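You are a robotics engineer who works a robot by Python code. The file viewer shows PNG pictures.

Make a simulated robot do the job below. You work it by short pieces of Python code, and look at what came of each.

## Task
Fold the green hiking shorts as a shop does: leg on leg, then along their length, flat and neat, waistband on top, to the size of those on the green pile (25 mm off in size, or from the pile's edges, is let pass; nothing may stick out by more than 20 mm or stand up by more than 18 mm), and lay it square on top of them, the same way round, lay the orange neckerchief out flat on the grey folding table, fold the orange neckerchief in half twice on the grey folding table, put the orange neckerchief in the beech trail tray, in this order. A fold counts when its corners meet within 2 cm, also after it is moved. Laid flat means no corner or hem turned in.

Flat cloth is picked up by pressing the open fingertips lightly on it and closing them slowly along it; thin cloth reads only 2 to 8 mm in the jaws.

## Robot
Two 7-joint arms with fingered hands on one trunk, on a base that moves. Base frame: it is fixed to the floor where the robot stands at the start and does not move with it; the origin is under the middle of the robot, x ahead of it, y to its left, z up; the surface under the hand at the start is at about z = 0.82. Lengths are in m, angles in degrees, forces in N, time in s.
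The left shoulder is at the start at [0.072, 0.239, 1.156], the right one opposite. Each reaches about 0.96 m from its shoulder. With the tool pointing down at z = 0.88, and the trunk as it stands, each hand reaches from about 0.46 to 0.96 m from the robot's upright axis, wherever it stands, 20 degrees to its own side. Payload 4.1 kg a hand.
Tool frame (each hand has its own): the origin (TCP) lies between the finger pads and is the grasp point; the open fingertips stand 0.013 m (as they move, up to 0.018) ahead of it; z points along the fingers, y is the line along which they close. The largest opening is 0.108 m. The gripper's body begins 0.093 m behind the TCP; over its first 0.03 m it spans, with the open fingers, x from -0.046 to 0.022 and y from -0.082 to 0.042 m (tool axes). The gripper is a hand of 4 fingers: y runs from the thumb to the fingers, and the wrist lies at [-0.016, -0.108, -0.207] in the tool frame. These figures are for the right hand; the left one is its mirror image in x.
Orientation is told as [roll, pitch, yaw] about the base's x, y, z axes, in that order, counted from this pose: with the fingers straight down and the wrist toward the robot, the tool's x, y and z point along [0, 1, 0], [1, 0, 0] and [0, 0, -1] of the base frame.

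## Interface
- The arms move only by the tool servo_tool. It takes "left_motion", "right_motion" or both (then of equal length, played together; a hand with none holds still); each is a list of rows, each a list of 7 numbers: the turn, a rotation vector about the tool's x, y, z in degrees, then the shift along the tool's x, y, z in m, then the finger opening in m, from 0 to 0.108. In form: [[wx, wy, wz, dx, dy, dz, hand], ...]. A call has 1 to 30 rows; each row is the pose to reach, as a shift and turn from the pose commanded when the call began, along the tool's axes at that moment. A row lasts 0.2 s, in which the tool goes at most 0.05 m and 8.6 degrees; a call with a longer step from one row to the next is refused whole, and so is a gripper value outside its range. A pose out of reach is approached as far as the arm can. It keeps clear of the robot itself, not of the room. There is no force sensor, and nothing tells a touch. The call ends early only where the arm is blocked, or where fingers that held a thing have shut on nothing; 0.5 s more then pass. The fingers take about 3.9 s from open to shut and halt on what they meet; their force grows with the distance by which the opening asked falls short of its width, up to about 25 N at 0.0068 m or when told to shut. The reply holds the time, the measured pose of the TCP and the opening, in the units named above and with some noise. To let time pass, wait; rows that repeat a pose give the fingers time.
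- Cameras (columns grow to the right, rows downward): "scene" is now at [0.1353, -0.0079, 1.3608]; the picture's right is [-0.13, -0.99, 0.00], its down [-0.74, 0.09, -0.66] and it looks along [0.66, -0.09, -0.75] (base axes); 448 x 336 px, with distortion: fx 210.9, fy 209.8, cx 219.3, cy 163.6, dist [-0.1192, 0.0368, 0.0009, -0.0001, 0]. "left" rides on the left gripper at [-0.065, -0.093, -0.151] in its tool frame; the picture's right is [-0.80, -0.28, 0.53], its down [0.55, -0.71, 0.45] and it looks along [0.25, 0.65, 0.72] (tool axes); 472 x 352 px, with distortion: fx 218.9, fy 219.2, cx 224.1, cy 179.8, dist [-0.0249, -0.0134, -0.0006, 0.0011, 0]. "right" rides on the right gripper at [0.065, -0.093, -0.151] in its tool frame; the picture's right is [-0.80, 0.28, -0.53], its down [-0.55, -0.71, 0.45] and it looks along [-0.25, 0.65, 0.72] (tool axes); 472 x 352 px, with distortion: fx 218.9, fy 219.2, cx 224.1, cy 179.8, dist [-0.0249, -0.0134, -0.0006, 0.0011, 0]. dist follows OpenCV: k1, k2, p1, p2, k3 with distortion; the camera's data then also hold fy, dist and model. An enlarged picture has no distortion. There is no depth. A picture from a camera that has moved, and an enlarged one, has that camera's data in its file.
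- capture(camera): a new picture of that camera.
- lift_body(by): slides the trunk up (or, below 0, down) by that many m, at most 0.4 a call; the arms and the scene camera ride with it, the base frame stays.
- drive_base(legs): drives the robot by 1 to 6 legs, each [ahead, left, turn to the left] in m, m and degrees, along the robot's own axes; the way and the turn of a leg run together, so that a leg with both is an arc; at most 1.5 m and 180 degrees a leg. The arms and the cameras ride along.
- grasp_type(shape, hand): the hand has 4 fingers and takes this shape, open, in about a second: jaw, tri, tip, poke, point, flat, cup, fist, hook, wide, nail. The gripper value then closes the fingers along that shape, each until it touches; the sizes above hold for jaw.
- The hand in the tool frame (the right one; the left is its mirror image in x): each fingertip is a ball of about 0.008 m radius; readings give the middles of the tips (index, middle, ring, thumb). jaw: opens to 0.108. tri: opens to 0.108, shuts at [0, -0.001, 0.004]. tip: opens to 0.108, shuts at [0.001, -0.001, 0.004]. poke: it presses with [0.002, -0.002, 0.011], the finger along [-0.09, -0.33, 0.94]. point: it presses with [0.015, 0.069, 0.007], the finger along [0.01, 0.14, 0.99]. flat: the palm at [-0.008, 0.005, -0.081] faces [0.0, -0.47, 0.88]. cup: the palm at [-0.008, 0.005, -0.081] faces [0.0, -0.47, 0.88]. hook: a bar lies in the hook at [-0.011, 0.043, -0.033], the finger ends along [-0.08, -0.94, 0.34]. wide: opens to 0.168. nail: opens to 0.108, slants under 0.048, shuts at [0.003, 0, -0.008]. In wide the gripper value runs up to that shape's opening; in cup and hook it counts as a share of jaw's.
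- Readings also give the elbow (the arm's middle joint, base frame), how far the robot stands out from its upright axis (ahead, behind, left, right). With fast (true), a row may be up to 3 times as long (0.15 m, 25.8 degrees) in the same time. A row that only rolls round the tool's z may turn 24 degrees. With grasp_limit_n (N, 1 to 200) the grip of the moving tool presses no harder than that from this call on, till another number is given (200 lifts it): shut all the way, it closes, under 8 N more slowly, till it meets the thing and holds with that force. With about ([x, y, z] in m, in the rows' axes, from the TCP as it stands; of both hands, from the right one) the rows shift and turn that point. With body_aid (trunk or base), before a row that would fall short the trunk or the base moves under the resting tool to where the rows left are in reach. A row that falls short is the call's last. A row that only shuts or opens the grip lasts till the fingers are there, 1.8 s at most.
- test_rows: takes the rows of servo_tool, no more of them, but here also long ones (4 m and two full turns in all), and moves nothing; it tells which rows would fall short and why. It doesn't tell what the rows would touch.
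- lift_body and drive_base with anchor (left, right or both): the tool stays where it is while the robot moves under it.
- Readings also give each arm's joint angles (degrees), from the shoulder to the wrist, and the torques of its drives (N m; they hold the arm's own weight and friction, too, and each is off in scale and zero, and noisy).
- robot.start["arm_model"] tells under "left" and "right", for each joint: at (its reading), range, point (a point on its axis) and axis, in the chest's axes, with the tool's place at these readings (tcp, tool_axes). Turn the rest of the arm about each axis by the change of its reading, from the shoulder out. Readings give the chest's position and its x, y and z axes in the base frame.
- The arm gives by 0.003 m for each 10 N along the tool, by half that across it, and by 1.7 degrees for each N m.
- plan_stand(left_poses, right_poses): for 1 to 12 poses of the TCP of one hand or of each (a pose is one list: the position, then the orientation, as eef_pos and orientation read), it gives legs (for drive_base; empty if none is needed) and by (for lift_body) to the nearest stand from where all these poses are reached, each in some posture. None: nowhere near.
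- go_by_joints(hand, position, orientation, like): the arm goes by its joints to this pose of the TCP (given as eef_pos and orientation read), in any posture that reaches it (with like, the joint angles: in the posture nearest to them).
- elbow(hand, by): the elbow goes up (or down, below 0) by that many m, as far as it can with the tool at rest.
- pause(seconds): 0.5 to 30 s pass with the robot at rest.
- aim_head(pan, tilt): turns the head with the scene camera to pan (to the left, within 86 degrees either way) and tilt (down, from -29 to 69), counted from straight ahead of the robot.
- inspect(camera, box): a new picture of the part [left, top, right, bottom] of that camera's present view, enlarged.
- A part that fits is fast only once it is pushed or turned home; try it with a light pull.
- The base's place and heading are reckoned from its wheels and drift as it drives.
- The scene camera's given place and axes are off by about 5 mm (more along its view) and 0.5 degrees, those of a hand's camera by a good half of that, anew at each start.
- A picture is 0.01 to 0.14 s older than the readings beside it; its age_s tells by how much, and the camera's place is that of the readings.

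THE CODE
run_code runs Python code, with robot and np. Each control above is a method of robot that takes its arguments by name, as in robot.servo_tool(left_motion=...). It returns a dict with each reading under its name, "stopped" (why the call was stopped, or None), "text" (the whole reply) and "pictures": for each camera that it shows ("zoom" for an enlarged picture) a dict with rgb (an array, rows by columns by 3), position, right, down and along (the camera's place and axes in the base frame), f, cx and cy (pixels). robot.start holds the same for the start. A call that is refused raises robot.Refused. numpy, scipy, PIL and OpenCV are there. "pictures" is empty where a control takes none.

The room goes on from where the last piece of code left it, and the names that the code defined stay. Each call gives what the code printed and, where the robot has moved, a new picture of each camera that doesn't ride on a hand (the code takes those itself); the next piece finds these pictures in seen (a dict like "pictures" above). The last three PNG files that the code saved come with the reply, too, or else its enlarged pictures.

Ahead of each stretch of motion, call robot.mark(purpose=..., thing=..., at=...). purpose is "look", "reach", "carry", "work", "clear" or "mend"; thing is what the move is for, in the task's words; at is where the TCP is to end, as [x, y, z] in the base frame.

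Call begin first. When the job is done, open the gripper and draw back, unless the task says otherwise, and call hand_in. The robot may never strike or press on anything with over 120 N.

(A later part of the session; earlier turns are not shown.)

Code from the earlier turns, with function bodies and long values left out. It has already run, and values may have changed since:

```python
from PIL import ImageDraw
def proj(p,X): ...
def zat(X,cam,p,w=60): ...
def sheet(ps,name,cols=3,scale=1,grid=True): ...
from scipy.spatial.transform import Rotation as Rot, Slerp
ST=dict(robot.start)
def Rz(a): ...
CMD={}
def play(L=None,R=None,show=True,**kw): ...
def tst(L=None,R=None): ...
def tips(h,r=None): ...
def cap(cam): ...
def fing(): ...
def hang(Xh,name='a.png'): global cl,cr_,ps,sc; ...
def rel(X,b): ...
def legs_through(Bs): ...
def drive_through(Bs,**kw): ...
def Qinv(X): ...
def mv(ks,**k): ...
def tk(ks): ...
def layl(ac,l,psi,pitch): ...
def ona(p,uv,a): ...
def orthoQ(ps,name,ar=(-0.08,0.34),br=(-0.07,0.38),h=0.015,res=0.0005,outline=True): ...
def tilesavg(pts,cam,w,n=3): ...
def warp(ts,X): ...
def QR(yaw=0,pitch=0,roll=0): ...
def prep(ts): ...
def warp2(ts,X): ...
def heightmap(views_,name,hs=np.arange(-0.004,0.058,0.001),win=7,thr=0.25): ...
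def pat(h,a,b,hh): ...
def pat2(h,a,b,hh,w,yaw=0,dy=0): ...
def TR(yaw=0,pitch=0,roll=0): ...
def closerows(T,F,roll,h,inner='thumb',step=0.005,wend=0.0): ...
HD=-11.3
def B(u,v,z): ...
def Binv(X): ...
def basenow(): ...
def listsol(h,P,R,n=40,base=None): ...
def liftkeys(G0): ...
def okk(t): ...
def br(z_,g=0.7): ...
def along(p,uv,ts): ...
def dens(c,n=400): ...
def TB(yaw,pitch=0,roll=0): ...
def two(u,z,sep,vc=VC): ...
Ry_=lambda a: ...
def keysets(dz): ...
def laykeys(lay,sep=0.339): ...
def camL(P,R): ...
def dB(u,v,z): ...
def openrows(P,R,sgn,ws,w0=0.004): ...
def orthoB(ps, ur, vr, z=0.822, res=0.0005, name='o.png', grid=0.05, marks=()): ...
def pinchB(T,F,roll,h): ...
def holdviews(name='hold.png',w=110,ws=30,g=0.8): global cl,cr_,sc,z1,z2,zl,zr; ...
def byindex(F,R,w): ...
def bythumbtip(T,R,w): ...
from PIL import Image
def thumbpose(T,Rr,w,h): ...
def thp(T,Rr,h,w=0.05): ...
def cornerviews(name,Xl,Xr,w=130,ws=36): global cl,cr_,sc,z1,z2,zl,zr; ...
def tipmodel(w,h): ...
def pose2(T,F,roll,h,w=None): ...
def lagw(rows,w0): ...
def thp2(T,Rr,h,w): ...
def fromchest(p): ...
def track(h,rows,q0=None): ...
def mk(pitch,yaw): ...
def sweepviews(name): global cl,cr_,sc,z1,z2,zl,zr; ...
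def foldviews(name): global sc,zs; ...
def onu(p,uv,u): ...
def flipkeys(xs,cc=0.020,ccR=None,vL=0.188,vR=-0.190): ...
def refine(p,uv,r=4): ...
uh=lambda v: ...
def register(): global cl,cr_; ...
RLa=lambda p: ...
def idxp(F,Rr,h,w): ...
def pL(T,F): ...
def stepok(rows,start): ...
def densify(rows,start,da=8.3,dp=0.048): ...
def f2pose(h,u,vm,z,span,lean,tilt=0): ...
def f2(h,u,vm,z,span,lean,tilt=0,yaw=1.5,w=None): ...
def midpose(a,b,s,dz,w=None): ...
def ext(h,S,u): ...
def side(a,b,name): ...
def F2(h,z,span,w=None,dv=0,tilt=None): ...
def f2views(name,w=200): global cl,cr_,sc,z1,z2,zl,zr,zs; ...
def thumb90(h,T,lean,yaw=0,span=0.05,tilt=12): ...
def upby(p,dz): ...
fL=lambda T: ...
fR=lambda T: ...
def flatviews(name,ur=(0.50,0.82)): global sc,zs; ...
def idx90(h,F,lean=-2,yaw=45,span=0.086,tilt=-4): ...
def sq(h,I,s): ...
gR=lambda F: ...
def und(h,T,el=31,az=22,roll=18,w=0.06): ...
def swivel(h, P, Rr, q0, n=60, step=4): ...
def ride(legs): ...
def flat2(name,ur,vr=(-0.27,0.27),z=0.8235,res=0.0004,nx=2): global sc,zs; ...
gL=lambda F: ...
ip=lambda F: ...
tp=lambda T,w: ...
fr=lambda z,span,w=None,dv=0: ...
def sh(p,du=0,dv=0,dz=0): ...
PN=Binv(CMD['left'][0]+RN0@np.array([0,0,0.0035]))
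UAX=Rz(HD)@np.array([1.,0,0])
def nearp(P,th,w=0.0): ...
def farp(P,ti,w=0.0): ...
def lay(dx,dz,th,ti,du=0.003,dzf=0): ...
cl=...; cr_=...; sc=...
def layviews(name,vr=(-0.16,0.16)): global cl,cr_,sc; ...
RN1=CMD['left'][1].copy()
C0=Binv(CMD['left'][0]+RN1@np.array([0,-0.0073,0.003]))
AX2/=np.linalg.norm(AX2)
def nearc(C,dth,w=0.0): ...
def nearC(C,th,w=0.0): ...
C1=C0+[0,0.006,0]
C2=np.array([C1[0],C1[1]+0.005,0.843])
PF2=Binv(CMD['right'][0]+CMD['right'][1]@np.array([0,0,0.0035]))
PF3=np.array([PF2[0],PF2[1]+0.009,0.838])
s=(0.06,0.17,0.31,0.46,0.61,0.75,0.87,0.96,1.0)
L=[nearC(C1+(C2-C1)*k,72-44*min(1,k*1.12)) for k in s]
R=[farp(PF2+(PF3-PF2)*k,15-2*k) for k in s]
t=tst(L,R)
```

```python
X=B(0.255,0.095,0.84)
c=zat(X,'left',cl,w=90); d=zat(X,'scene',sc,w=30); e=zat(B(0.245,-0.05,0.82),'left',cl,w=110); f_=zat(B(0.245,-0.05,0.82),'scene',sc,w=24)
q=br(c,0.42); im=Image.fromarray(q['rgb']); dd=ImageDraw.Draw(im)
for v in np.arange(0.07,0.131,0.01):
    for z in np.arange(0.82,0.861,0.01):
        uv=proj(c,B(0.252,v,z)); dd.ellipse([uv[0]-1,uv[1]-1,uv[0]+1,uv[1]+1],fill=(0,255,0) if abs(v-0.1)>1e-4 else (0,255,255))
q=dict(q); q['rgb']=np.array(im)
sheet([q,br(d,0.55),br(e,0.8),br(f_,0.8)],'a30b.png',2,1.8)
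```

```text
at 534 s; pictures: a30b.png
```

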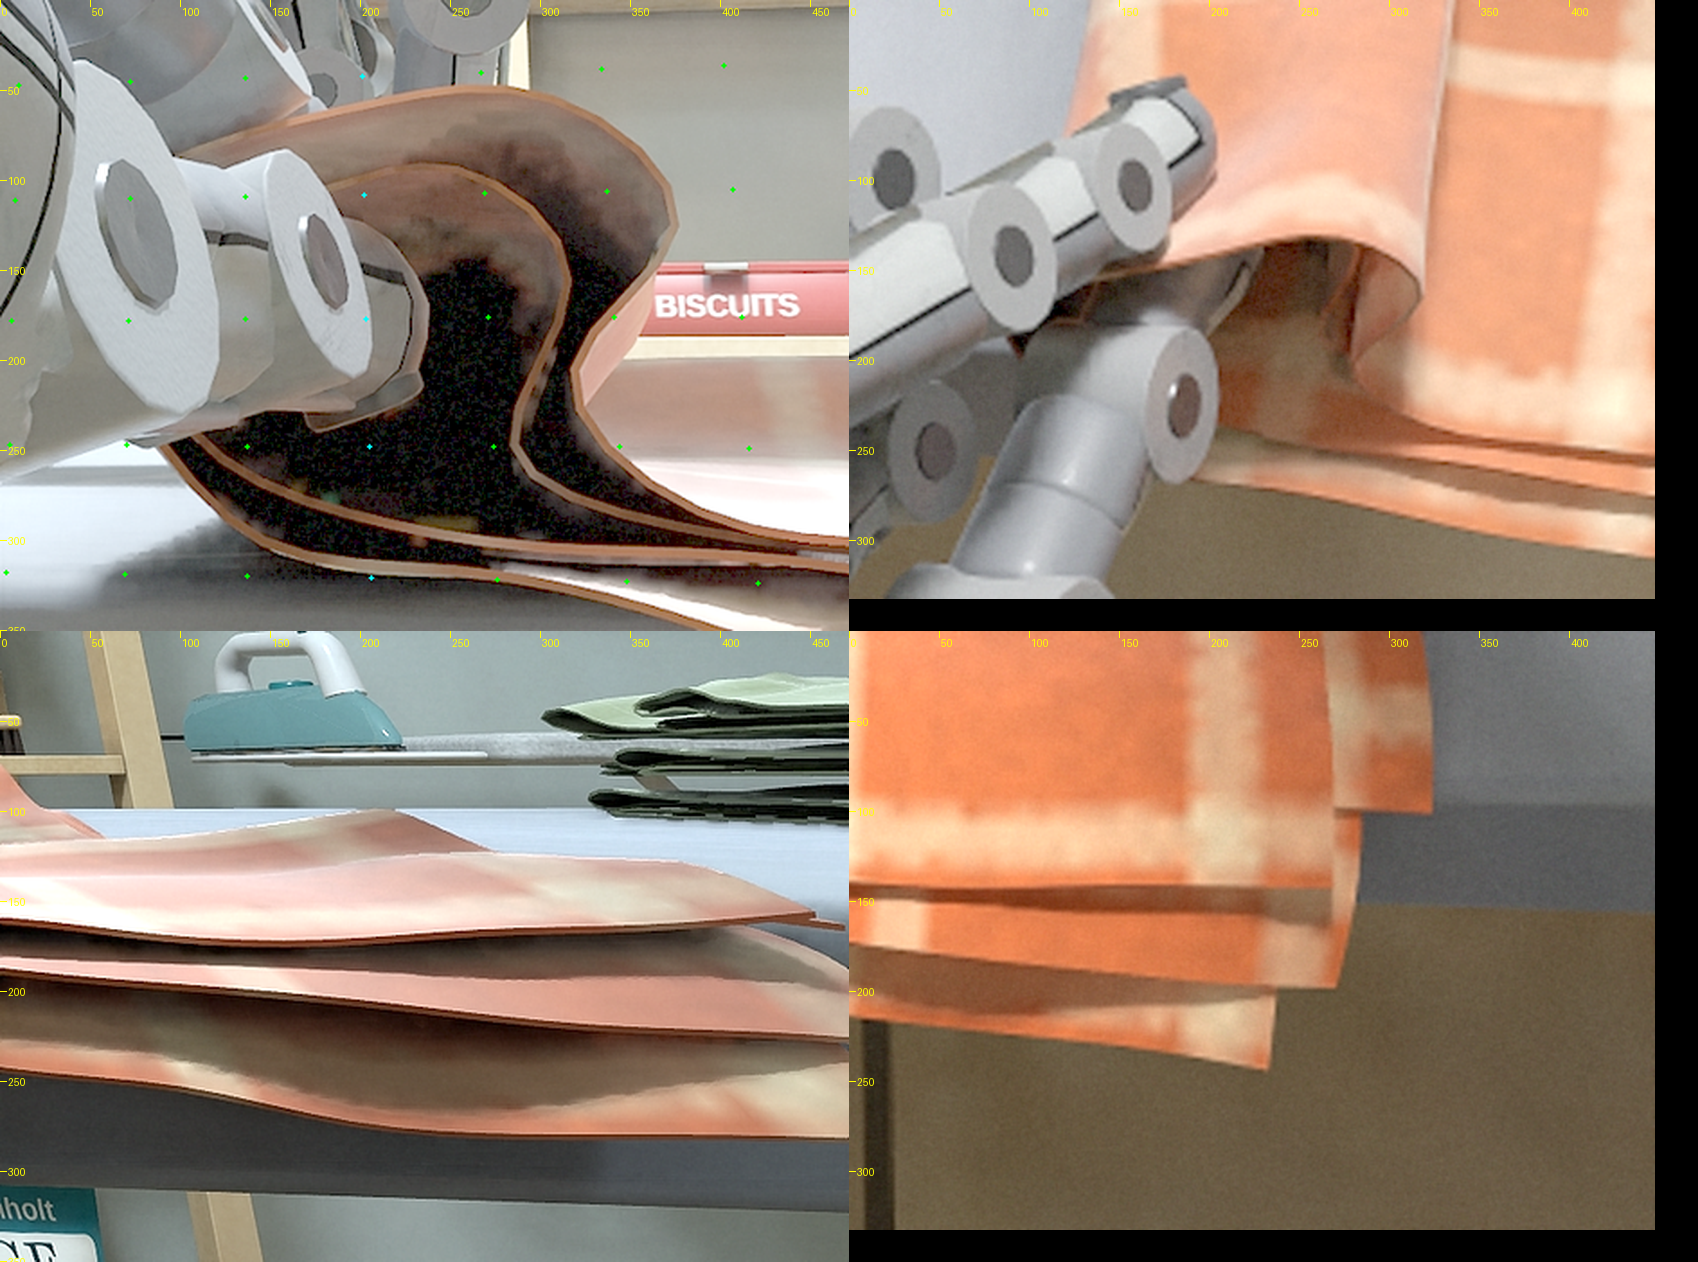

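```python
wo=0.018
C3=np.array([C2[0]+0.001,0.0885,0.8415])
p_half=nearC(C2,28,0.007); L=[(CMD['left'][0],CMD['left'][1],wo),(p_half[0],p_half[1],wo),nearC(C2+[0,0,-0.001],28,wo),nearC(C2+[0,0,-0.002],26,wo)]
for k in (0.16,0.34,0.52,0.7,0.87,1.0):
    L.append(nearC(C2+[0,0,-0.002]+(C3-C2-[0,0,-0.002])*k,26-40*k,wo))
t=tst(L,None); print(t)
def bulb(name):
    global sc,cl,cr_
    flat2('o'+name,(0.18,0.50),vr=(-0.16,0.16),z=0.824,res=0.0003,nx=1)
    cl=cap('left'); X=tips('left')[3]
    c=zat(X,'left',cl,w=110); d=zat(X,'scene',sc,w=34)
    sheet([br(c,0.45),br(d,0.55)],name,2,1.8)
if okk(t):
    robot.mark(purpose='mend',thing='orange neckerchief',at=[float(x) for x in L[-1][0]])
    play(L,None); print([ [Binv(x).round(4) for x in (tips(h)[0],tips(h)[3])] for h in('left','right')])
    bulb('a31.png')
```

```text
every row is in reach
t 536.9 stopped None base [-0.208, 0.3543, -11.7] chest [-0.2023, 0.3584, 1.1609]
  left [0.3358, 0.3305, 0.856] [31.7, -63.6, -63.1] w 0.0191 q [38.5, 51.1, -91.0, 110.3, -79.1, -68.1, 114.4]
  right [0.5114, 0.3344, 0.8404] [0.2, 12.3, 79.9] w 0.0 q [92.3, 5.7, -124.1, 28.3, -16.7, 57.3, 106.5]
  err left [ 0.0012  0.0003 -0.0009] [ 0.1  0.1 -0. ]
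["left joints allow a turn about the tool's z of: [260.0, -170.0]"]
[[array([0.2728, 0.0747, 0.8699]), array([0.2629, 0.0884, 0.8393])], [array([0.4346, 0.1231, 0.8361]), array([0.4362, 0.1085, 0.8378])]]
at 537 s; pictures: scene, oa31.png, a31.png
```

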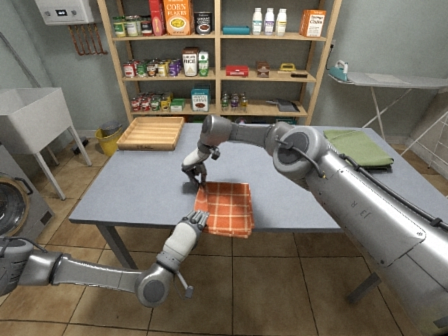

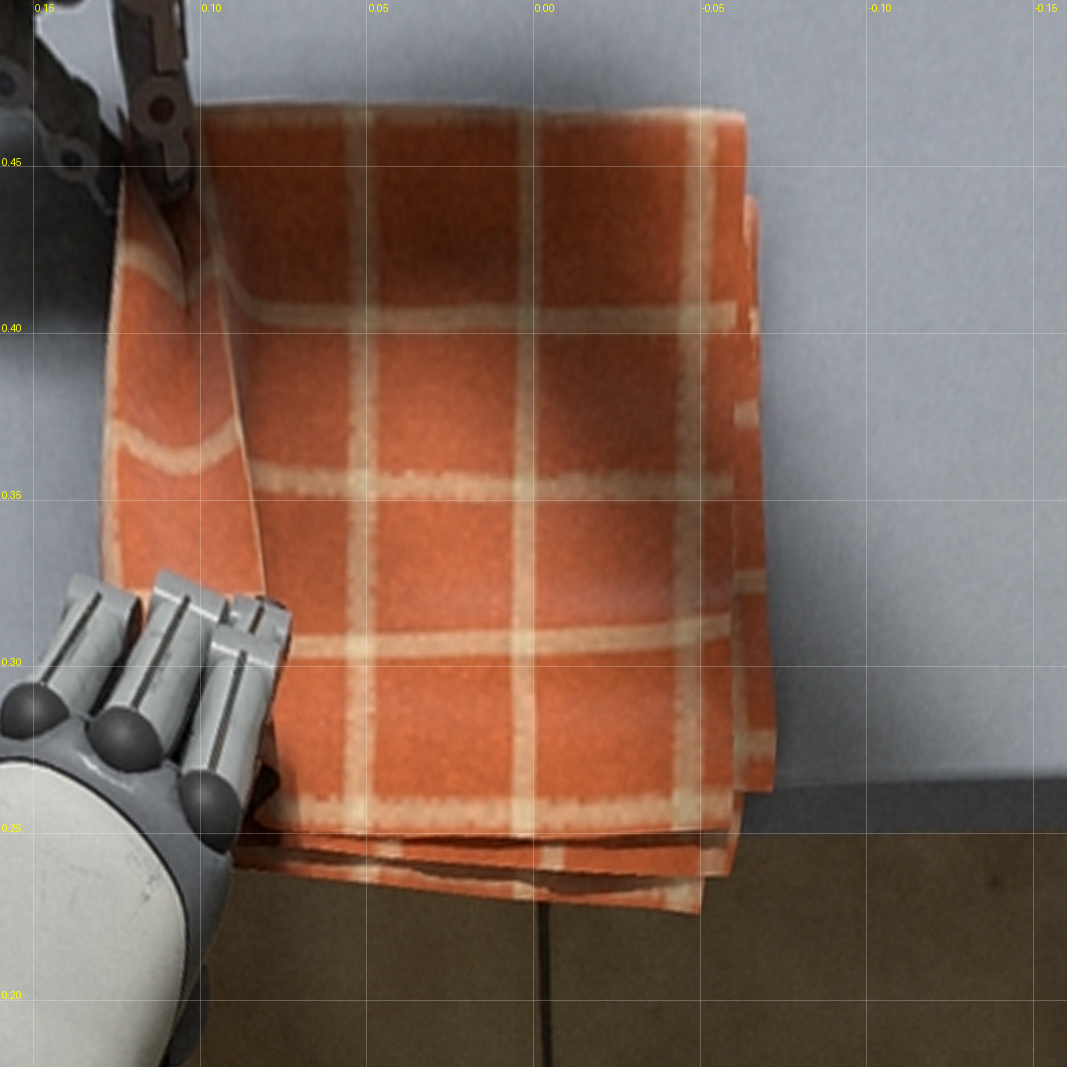

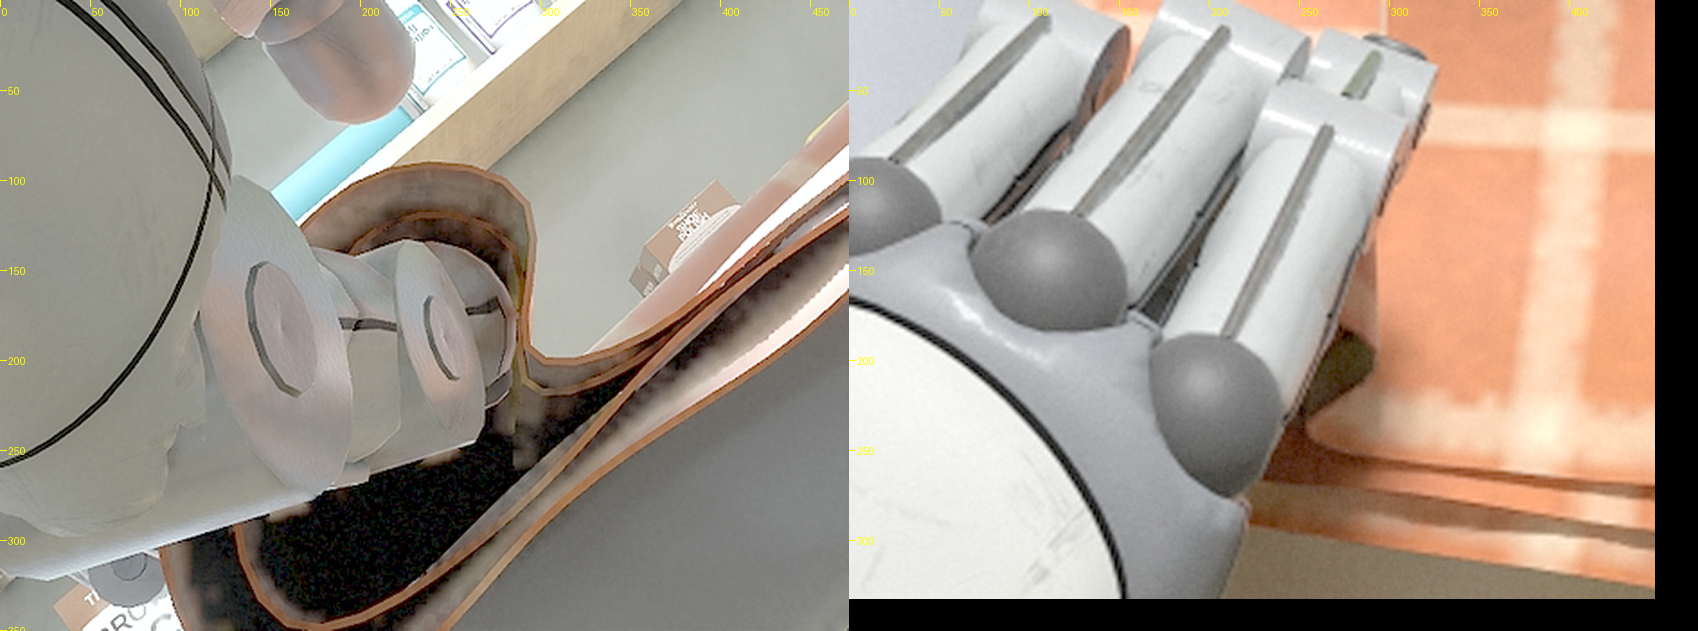

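```python
C3b=C3+[0.002,0,0.001]
a=nearC(C3b,-14,0.011); b=nearC(C3b,-14,0.004); c=nearC(C3b,-14,0.0)
L=[(a[0],a[1],0.0),(b[0],b[1],0.0),c,c,c]
C4=C3b+[-0.004,0.021,0.002]
L+=[nearC(C3b+(C4-C3b)*k,-14+10*k) for k in (0.1,0.3,0.52,0.74,0.9,1.0)]
PF4=PF3+[-0.002,0,0]
R=[CMD['right']]*5+[farp(PF3+(PF4-PF3)*k,13) for k in (0.1,0.3,0.52,0.74,0.9,1.0)]
t=tst(L,R); print(t)
if okk(t):
    play(L,R); print([ [Binv(x).round(4) for x in (tips(h)[0],tips(h)[3])] for h in('left','right')])
    bulb('a32.png')
```

```text
every row is in reach
t 539.6 stopped None base [-0.208, 0.3543, -11.7] chest [-0.2023, 0.3586, 1.1609]
  left [0.3382, 0.3579, 0.8512] [10.9, -68.8, -42.3] w 0.0 q [35.7, 52.6, -90.1, 108.7, -81.8, -72.2, 126.1]
  right [0.5092, 0.335, 0.8401] [0.3, 12.3, 80.0] w 0.0 q [92.6, 6.2, -123.9, 29.8, -17.1, 56.5, 106.9]
  err left [ 0.0019  0.0007 -0.0012] [ 0.1  0.1 -0.1]
  err right [-0.0006  0.0005 -0.0013] [-0.2  0.   0.1]
["left joints allow a turn about the tool's z of: [260.0, -170.0]", "right joints allow a turn about the tool's z of: [40.0, 0.0]"]
[[array([0.2668, 0.1057, 0.8542]), array([0.2627, 0.1102, 0.8405])], [array([0.4323, 0.1233, 0.8358]), array([0.4339, 0.1087, 0.8375])]]
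at 540 s; pictures: scene, oa32.png, a32.png
```

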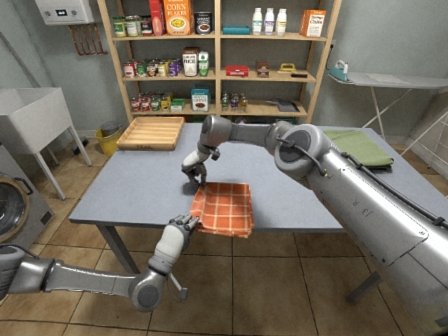

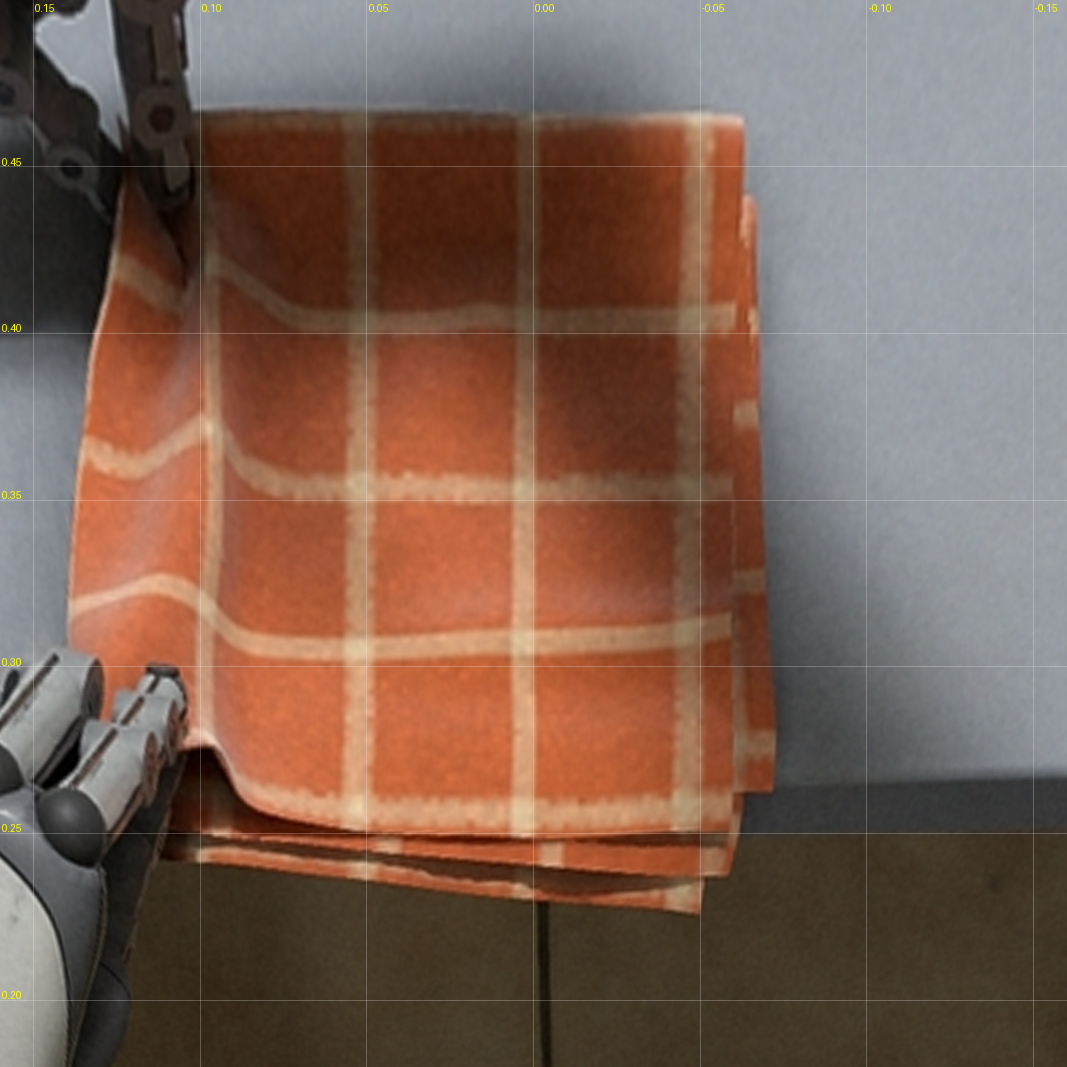

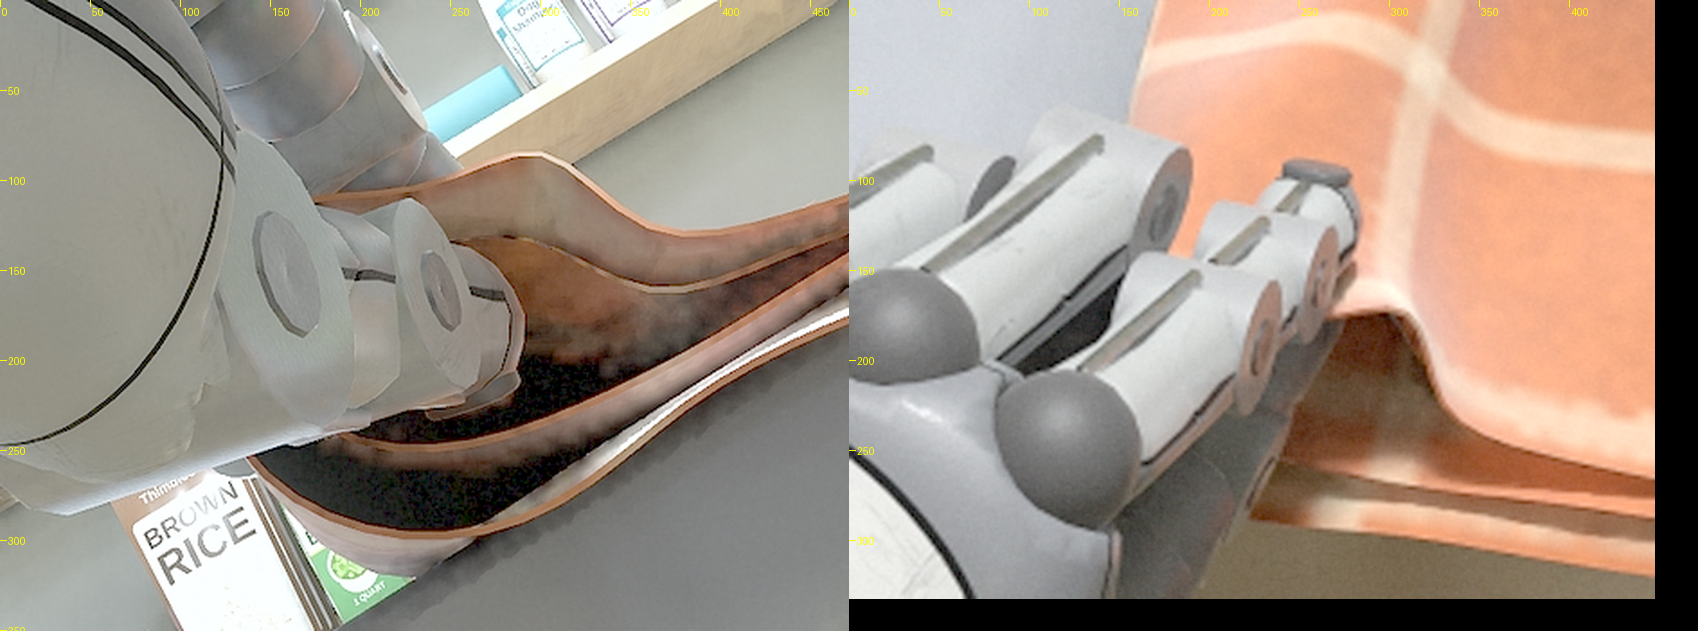

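```python
C5=C4+[-0.005,0.014,-0.003]; PF5=PF4+[-0.002,0,0]
s=(0.12,0.34,0.58,0.8,0.94,1.0)
L=[nearC(C4+(C5-C4)*k,-4-2*k) for k in s]; R=[farp(PF4+(PF5-PF4)*k,13) for k in s]
t=tst(L,R); print(t)
if okk(t):
    play(L,R); print([ [Binv(x).round(4) for x in (tips(h)[0],tips(h)[3])] for h in('left','right')])
    bulb('a33.png')
```

```text
every row is in reach
t 541.4 stopped None base [-0.208, 0.3543, -11.7] chest [-0.2023, 0.3587, 1.1609]
  left [0.3358, 0.3721, 0.848] [14.9, -68.1, -46.1] w 0.0 q [35.2, 54.7, -90.4, 109.3, -82.9, -71.8, 126.3]
  right [0.5078, 0.3346, 0.8401] [0.2, 12.3, 79.9] w 0.0 q [92.9, 6.7, -123.7, 31.0, -17.3, 55.9, 107.1]
  err left [ 0.0018  0.0005 -0.0014] [-0.2  0.3  0.2]
  err right [-0.0001 -0.0003 -0.0013] [-0.2 -0.1  0. ]
["left joints allow a turn about the tool's z of: [260.0, -170.0]", "right joints allow a turn about the tool's z of: [40.0, 0.0]"]
[[array([0.2617, 0.1191, 0.8509]), array([0.2576, 0.1239, 0.8373])], [array([0.431 , 0.1226, 0.8358]), array([0.4326, 0.108 , 0.8375])]]
at 542 s; pictures: scene, oa33.png, a33.png
```

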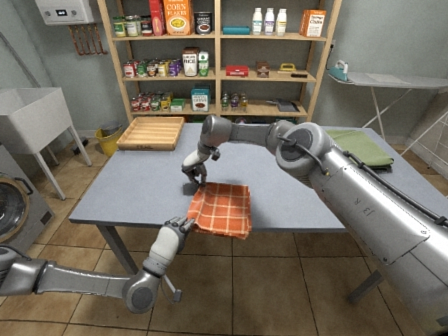

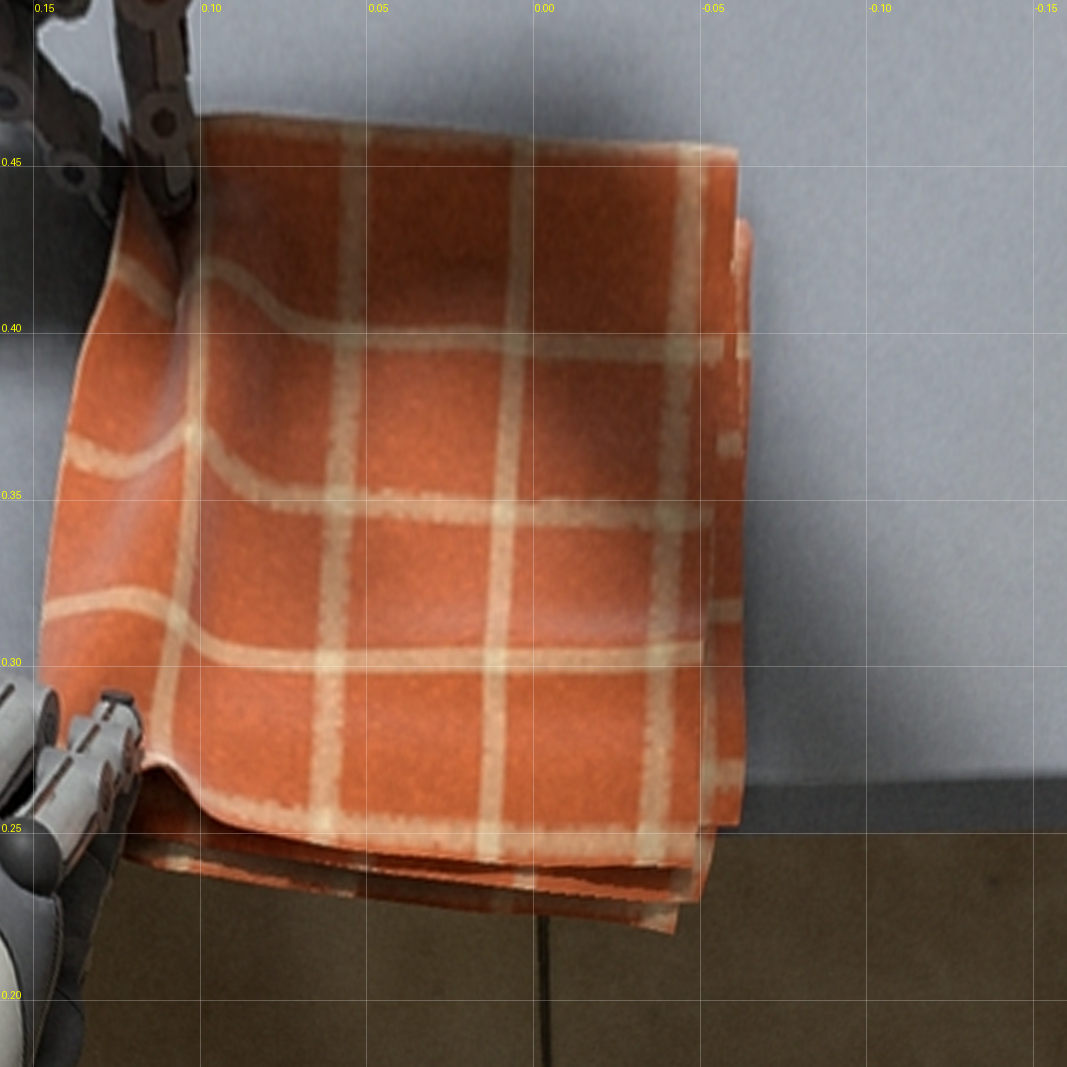

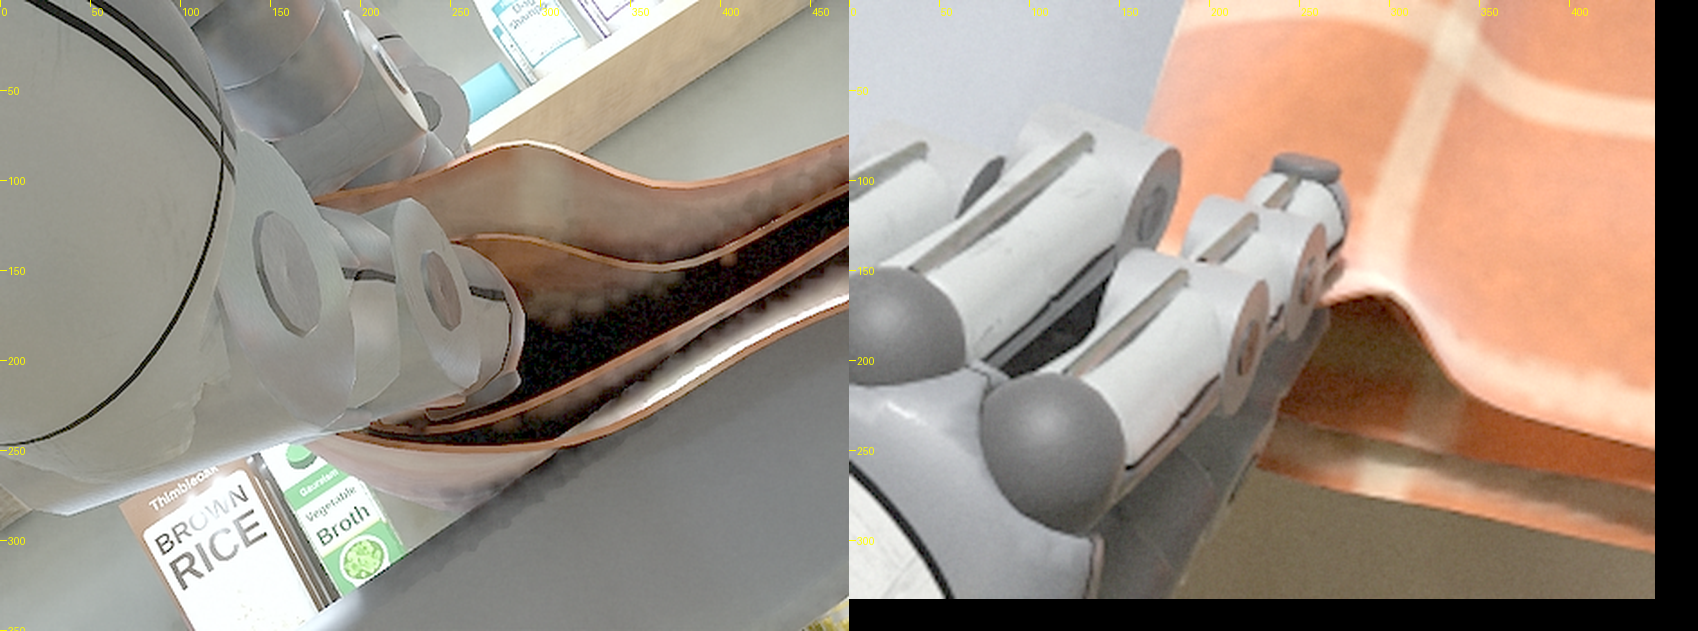

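```python
LAT=Rz(HD)@np.array([0,1.,0])
def nearD(C,th,dp,w=0.0):
    Rr=Rot.from_rotvec(LAT*np.radians(dp)).as_matrix()@nearC(C,th)[1]
    return (B(*C)-Rr@(tipmodel(w,'left')[0]-tipmodel(0,'left')[0]+np.array([0,-0.0073,0.003])),Rr,w)
print((Rz(-HD)@nearD(C5,-6,10)[1][:,2]).round(2),(Rz(-HD)@CMD['left'][1][:,2]).round(2),C5.round(4),PF5.round(4))
C6=np.array([C5[0]+0.012,C5[1],0.8315]); PF6=PF5+[0.011,0.0,0]
s=(0.15,0.42,0.7,0.92,1.0)
L=[nearD(C5+(C6-C5)*[k,k,k*k],-6+6*k,10*k) for k in s]; R=[farp(PF5+(PF6-PF5)*k,13-4*k) for k in s]
L+=[nearD(C6+[0,0,-0.001],0,10)]*2; R+=[R[-1]]*2
t=tst(L,R); print(t)
if okk(t):
    play(L,R); print([ [Binv(x).round(4) for x in (tips(h)[0],tips(h)[3])] for h in('left','right')])
    bulb('a34.png')
```

```text
[ 0.81 -0.3  -0.51] [ 0.88 -0.3  -0.36] [0.2556 0.1235 0.8415] [0.4329 0.1201 0.838 ]
every row is in reach
t 543.4 stopped None base [-0.208, 0.3543, -11.7] chest [-0.2031, 0.3587, 1.1608]
  left [0.3482, 0.3703, 0.8394] [-7.8, -60.4, -24.1] w 0.0 q [35.7, 55.2, -89.6, 112.1, -72.3, -68.9, 129.5]
  right [0.518, 0.3324, 0.8407] [0.3, 8.4, 80.0] w 0.0 q [90.4, 6.6, -121.8, 27.1, -15.0, 57.2, 103.1]
  err left [0.0008 0.0005 0.0011] [-0.4  0.2  0.1]
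  err right [-0.0006 -0.0001 -0.0008] [-0.3  0.1  0.1]
["left joints allow a turn about the tool's z of: [310.0, -160.0]", "right joints allow a turn about the tool's z of: [50.0, 0.0]"]
[[array([0.2762, 0.1211, 0.8419]), array([0.2692, 0.1225, 0.8293])], [array([0.4414, 0.1228, 0.8365]), array([0.4431, 0.1081, 0.8373])]]
at 543 s; pictures: scene, oa34.png, a34.png
```

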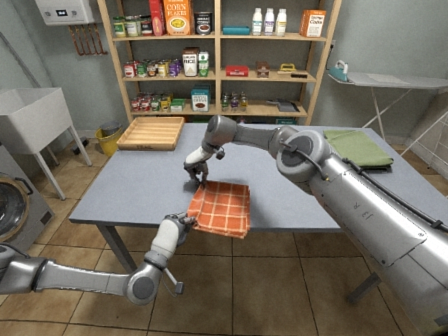

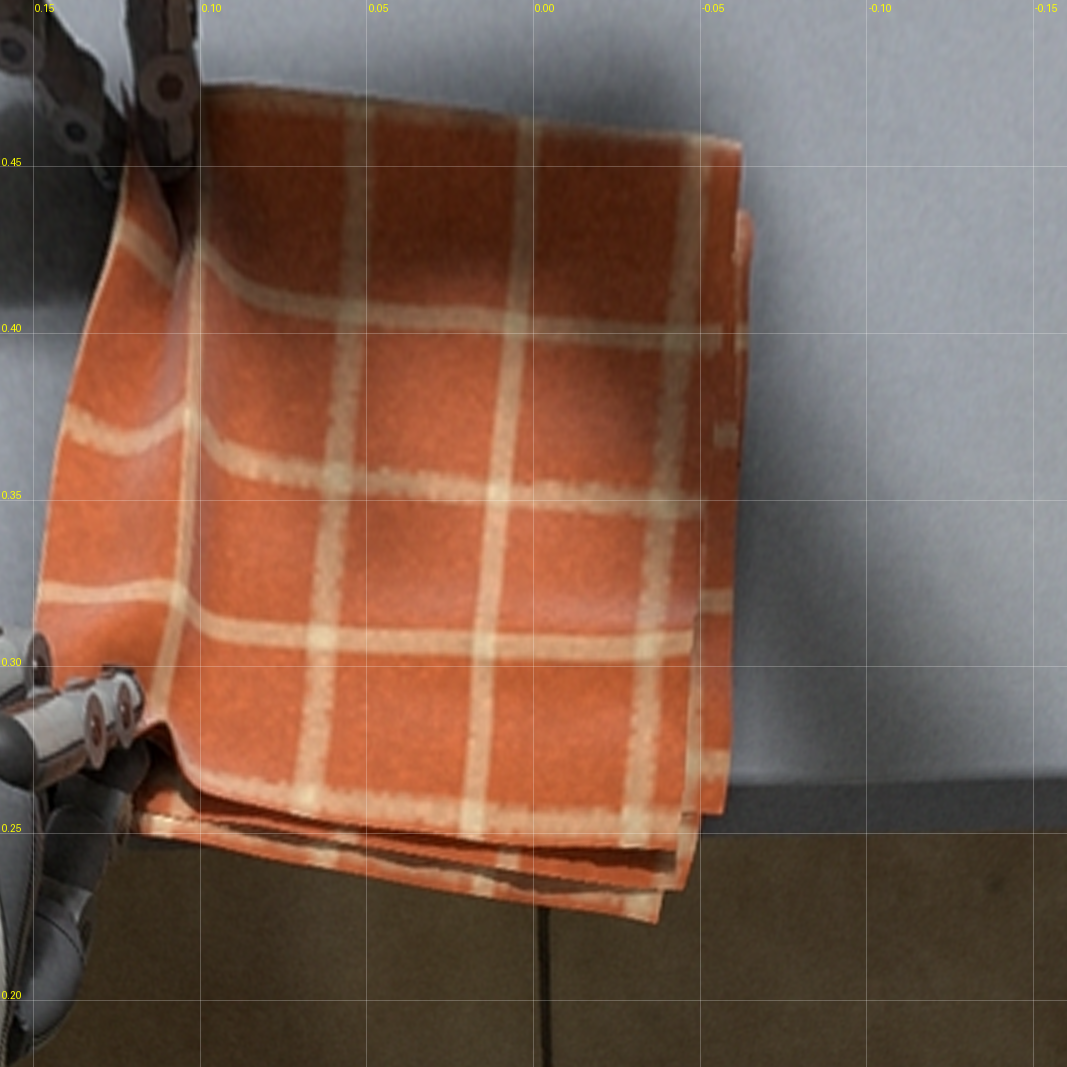

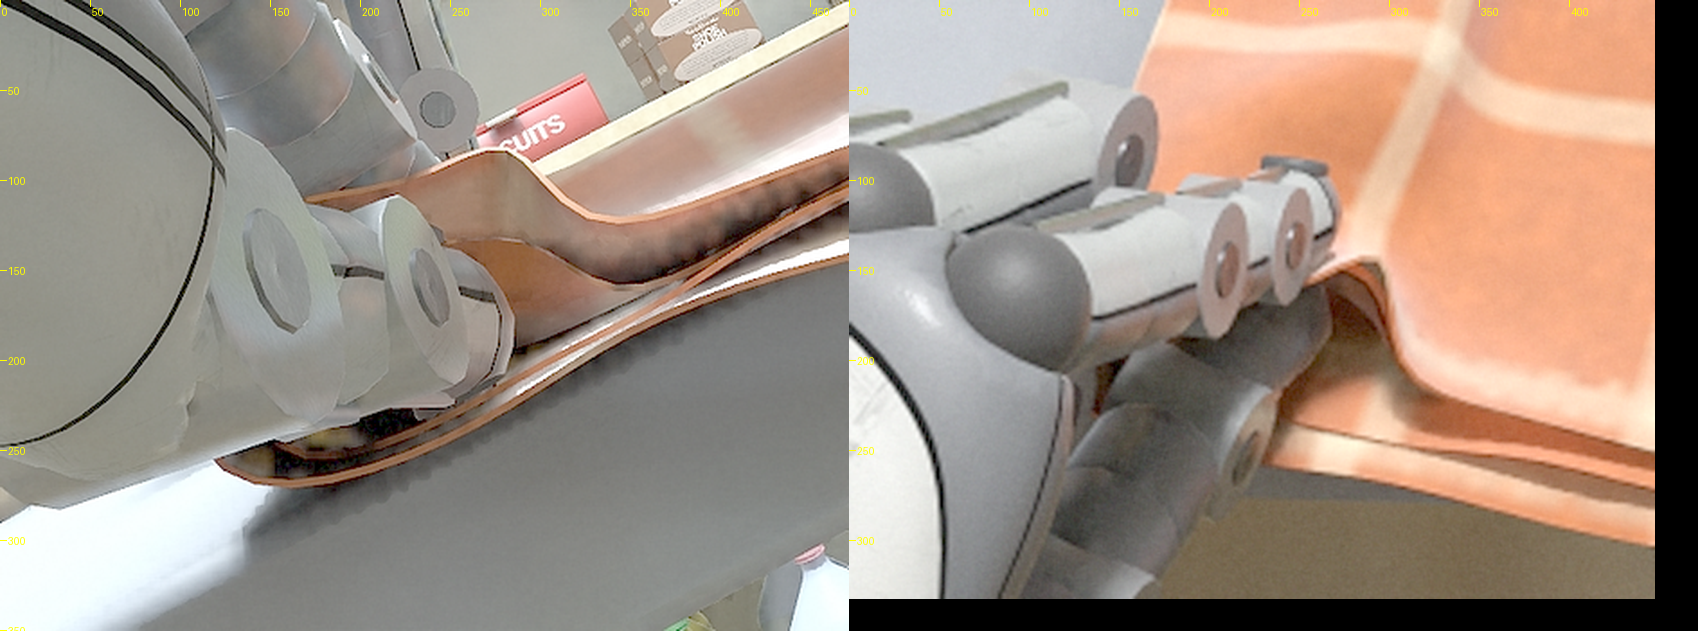

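```python
C7=C6+[0,0.015,0.0002]; PF7=PF6+[0,0.009,0]
s=(0.08,0.25,0.45,0.65,0.83,0.95,1.0)
L=[nearD(C6+(C7-C6)*k,0,10) for k in s]; R=[farp(PF6+(PF7-PF6)*k,9-3*k) for k in s]
t=tst(L,R); print(t)
if okk(t):
    play(L,R); print([ [Binv(x).round(4) for x in (tips(h)[0],tips(h)[3])] for h in('left','right')])
    bulb('a35.png')
```

```text
every row is in reach
t 545.3 stopped None base [-0.208, 0.3543, -11.7] chest [-0.2027, 0.3585, 1.1608]
  left [0.3513, 0.3845, 0.8397] [-7.7, -60.4, -24.1] w 0.0 q [35.3, 57.3, -89.3, 112.3, -73.3, -68.3, 131.5]
  right [0.5204, 0.3407, 0.8404] [0.0, 5.2, 79.8] w 0.0 q [89.6, 7.3, -119.5, 28.5, -14.4, 55.1, 101.7]
  err left [0.0009 0.     0.0002] [-0.4  0.2  0.2]
  err right [ 0.0001 -0.0005 -0.0011] [-0.1 -0.1 -0. ]
["left joints allow a turn about the tool's z of: [300.0, -160.0]", "right joints allow a turn about the tool's z of: [50.0, 0.0]"]
[[array([0.2764, 0.1348, 0.8422]), array([0.2694, 0.137 , 0.8296])], [array([0.4422, 0.1316, 0.8363]), array([0.4438, 0.1169, 0.8363])]]
at 545 s; pictures: scene, oa35.png, a35.png
```

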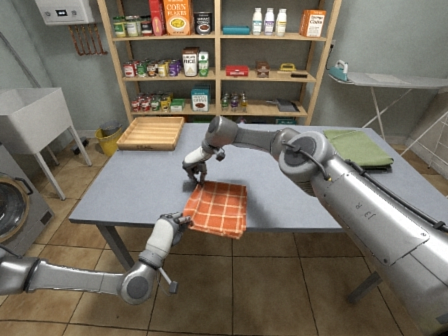

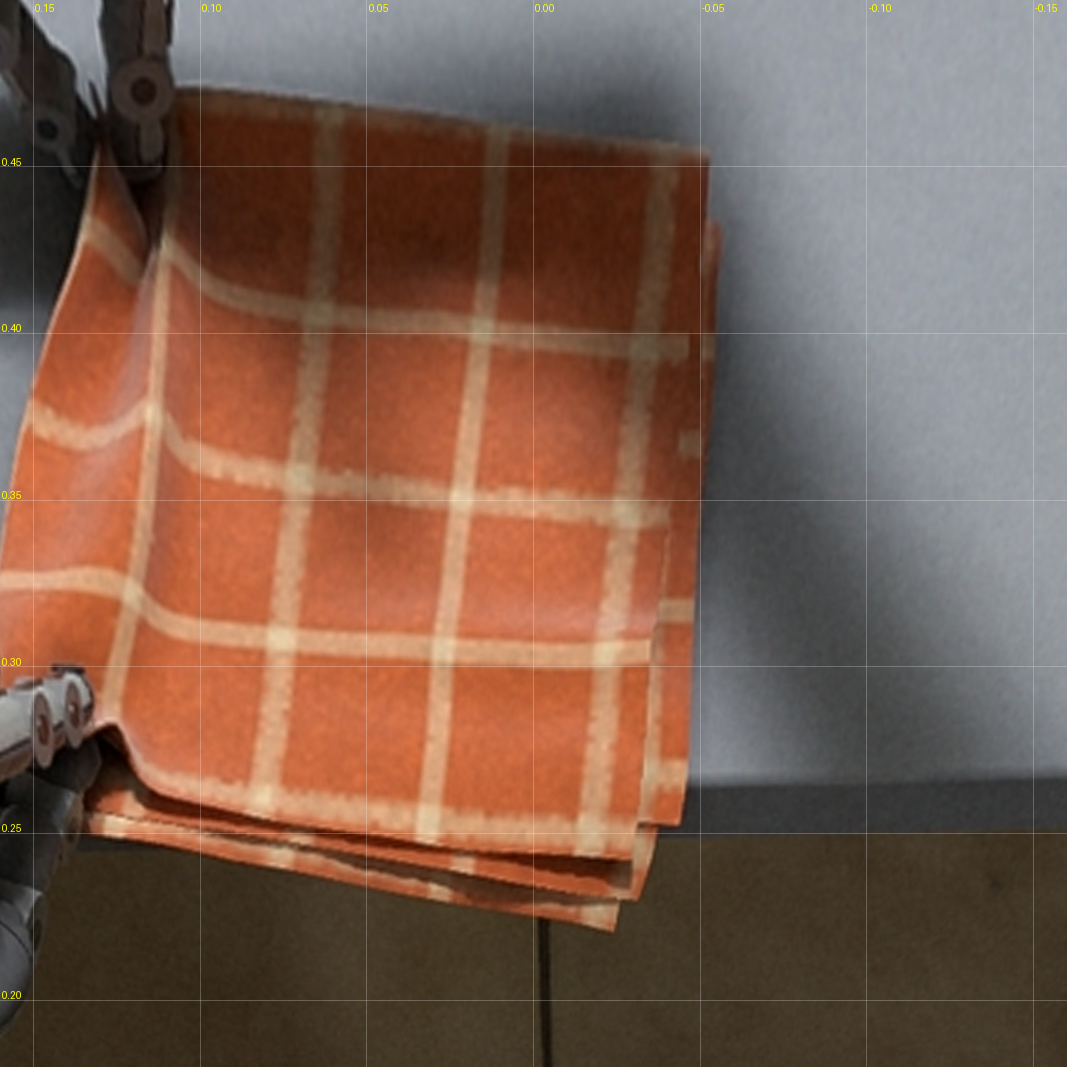

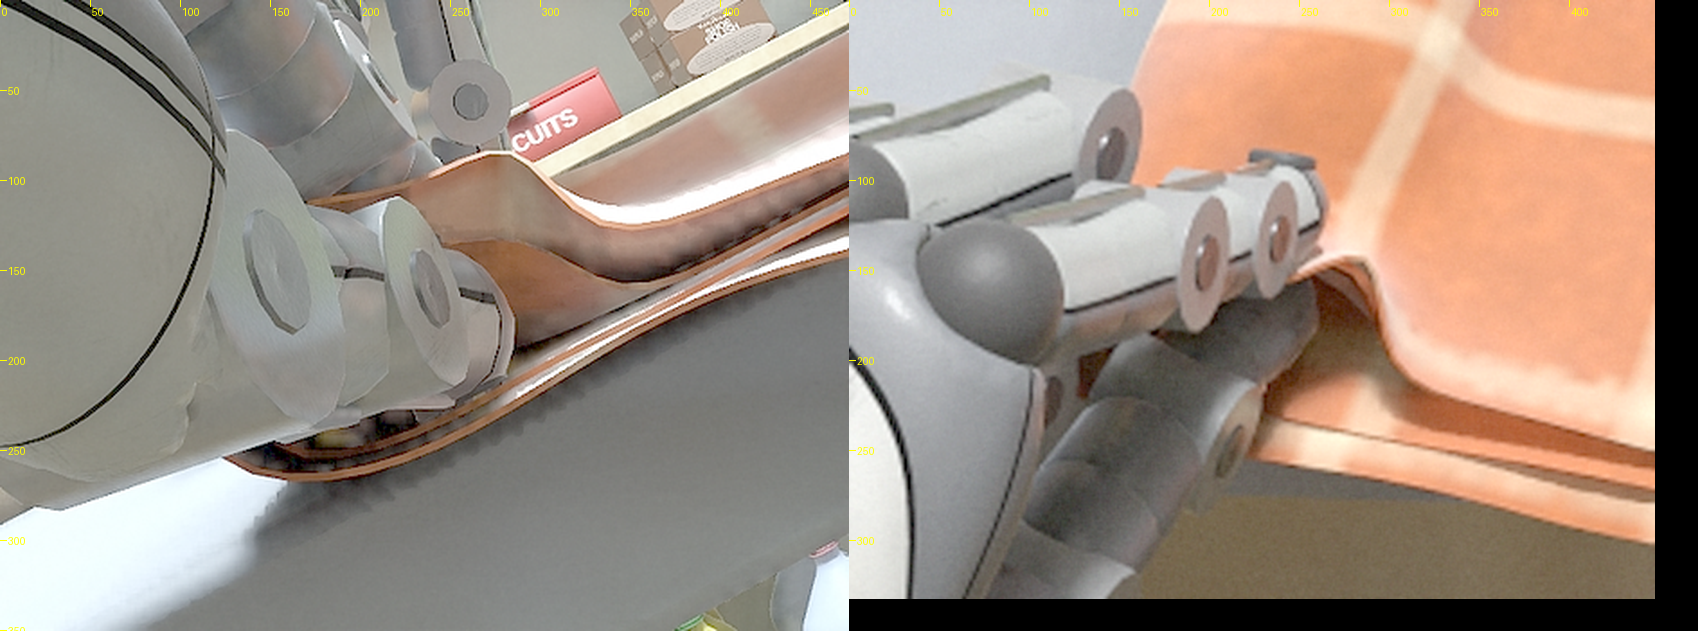

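```python
C8=np.array([C7[0]-0.013,C7[1],0.8375]); PF8=PF7+[-0.013,0.008,0.001]
L=[nearD(C7+[0,0,0.003],0,10)]; R=[CMD['right']]
s=(0.12,0.36,0.64,0.88,1.0)
L+=[nearD(C7+[0,0,0.004]+(C8-C7-[0,0,0.004])*k,0,10-6*k) for k in s]; R+=[farp(PF7+(PF8-PF7)*k,6) for k in s]
# open with the thumb staying where it is, then rise
wo=0.020; pf=R[-1]; yv=pf[1][:,1]
R+=[(pf[0]+yv*0.002,pf[1],wo),(pf[0]+yv*0.005,pf[1],wo),(pf[0]+yv*0.008,pf[1],wo),(pf[0]+yv*0.009,pf[1],wo)]
R+=[upby(R[-1],0.008),upby(R[-1],0.022),upby(R[-1],0.04)]
t=tst(L,R); print(t)
if okk(t):
    play(L,R); print([ [Binv(x).round(4) for x in (tips(h)[0],tips(h)[3])] for h in('left','right')])
    flat2('oa36.png',(0.18,0.50),vr=(-0.12,0.2),z=0.824,res=0.0003,nx=1)
    cr_=cap('right'); cl=cap('left'); sheet([br(cl,0.7),br(cr_,0.8)],'a36.png',2,1.8)
```

```text
every row is in reach
t 548.4 stopped None base [-0.208, 0.3543, -11.7] chest [-0.2024, 0.3587, 1.1609]
  left [0.3382, 0.3876, 0.8449] [-3.3, -66.2, -28.1] w 0.0 q [33.5, 56.4, -89.2, 110.8, -80.2, -71.8, 131.5]
  right [0.5101, 0.3606, 0.8805] [0.0, 5.2, 79.8] w 0.0208 q [94.8, 10.1, -117.8, 36.8, -16.3, 52.6, 106.6]
  err left [ 0.0014  0.0004 -0.0005] [ 0.  -0.   0.1]
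  err right [-0.0006  0.0002 -0.0012] [-0.1 -0.1 -0. ]
["left joints allow a turn about the tool's z of: [110.0, -170.0]", "right joints allow a turn about the tool's z of: [50.0, -10.0]"]
[[array([0.2613, 0.1342, 0.8485]), array([0.2569, 0.1382, 0.8337])], [array([0.4305, 0.164 , 0.8749]), array([0.4308, 0.1271, 0.8801])]]
at 548 s; pictures: scene, oa36.png, a36.png
```

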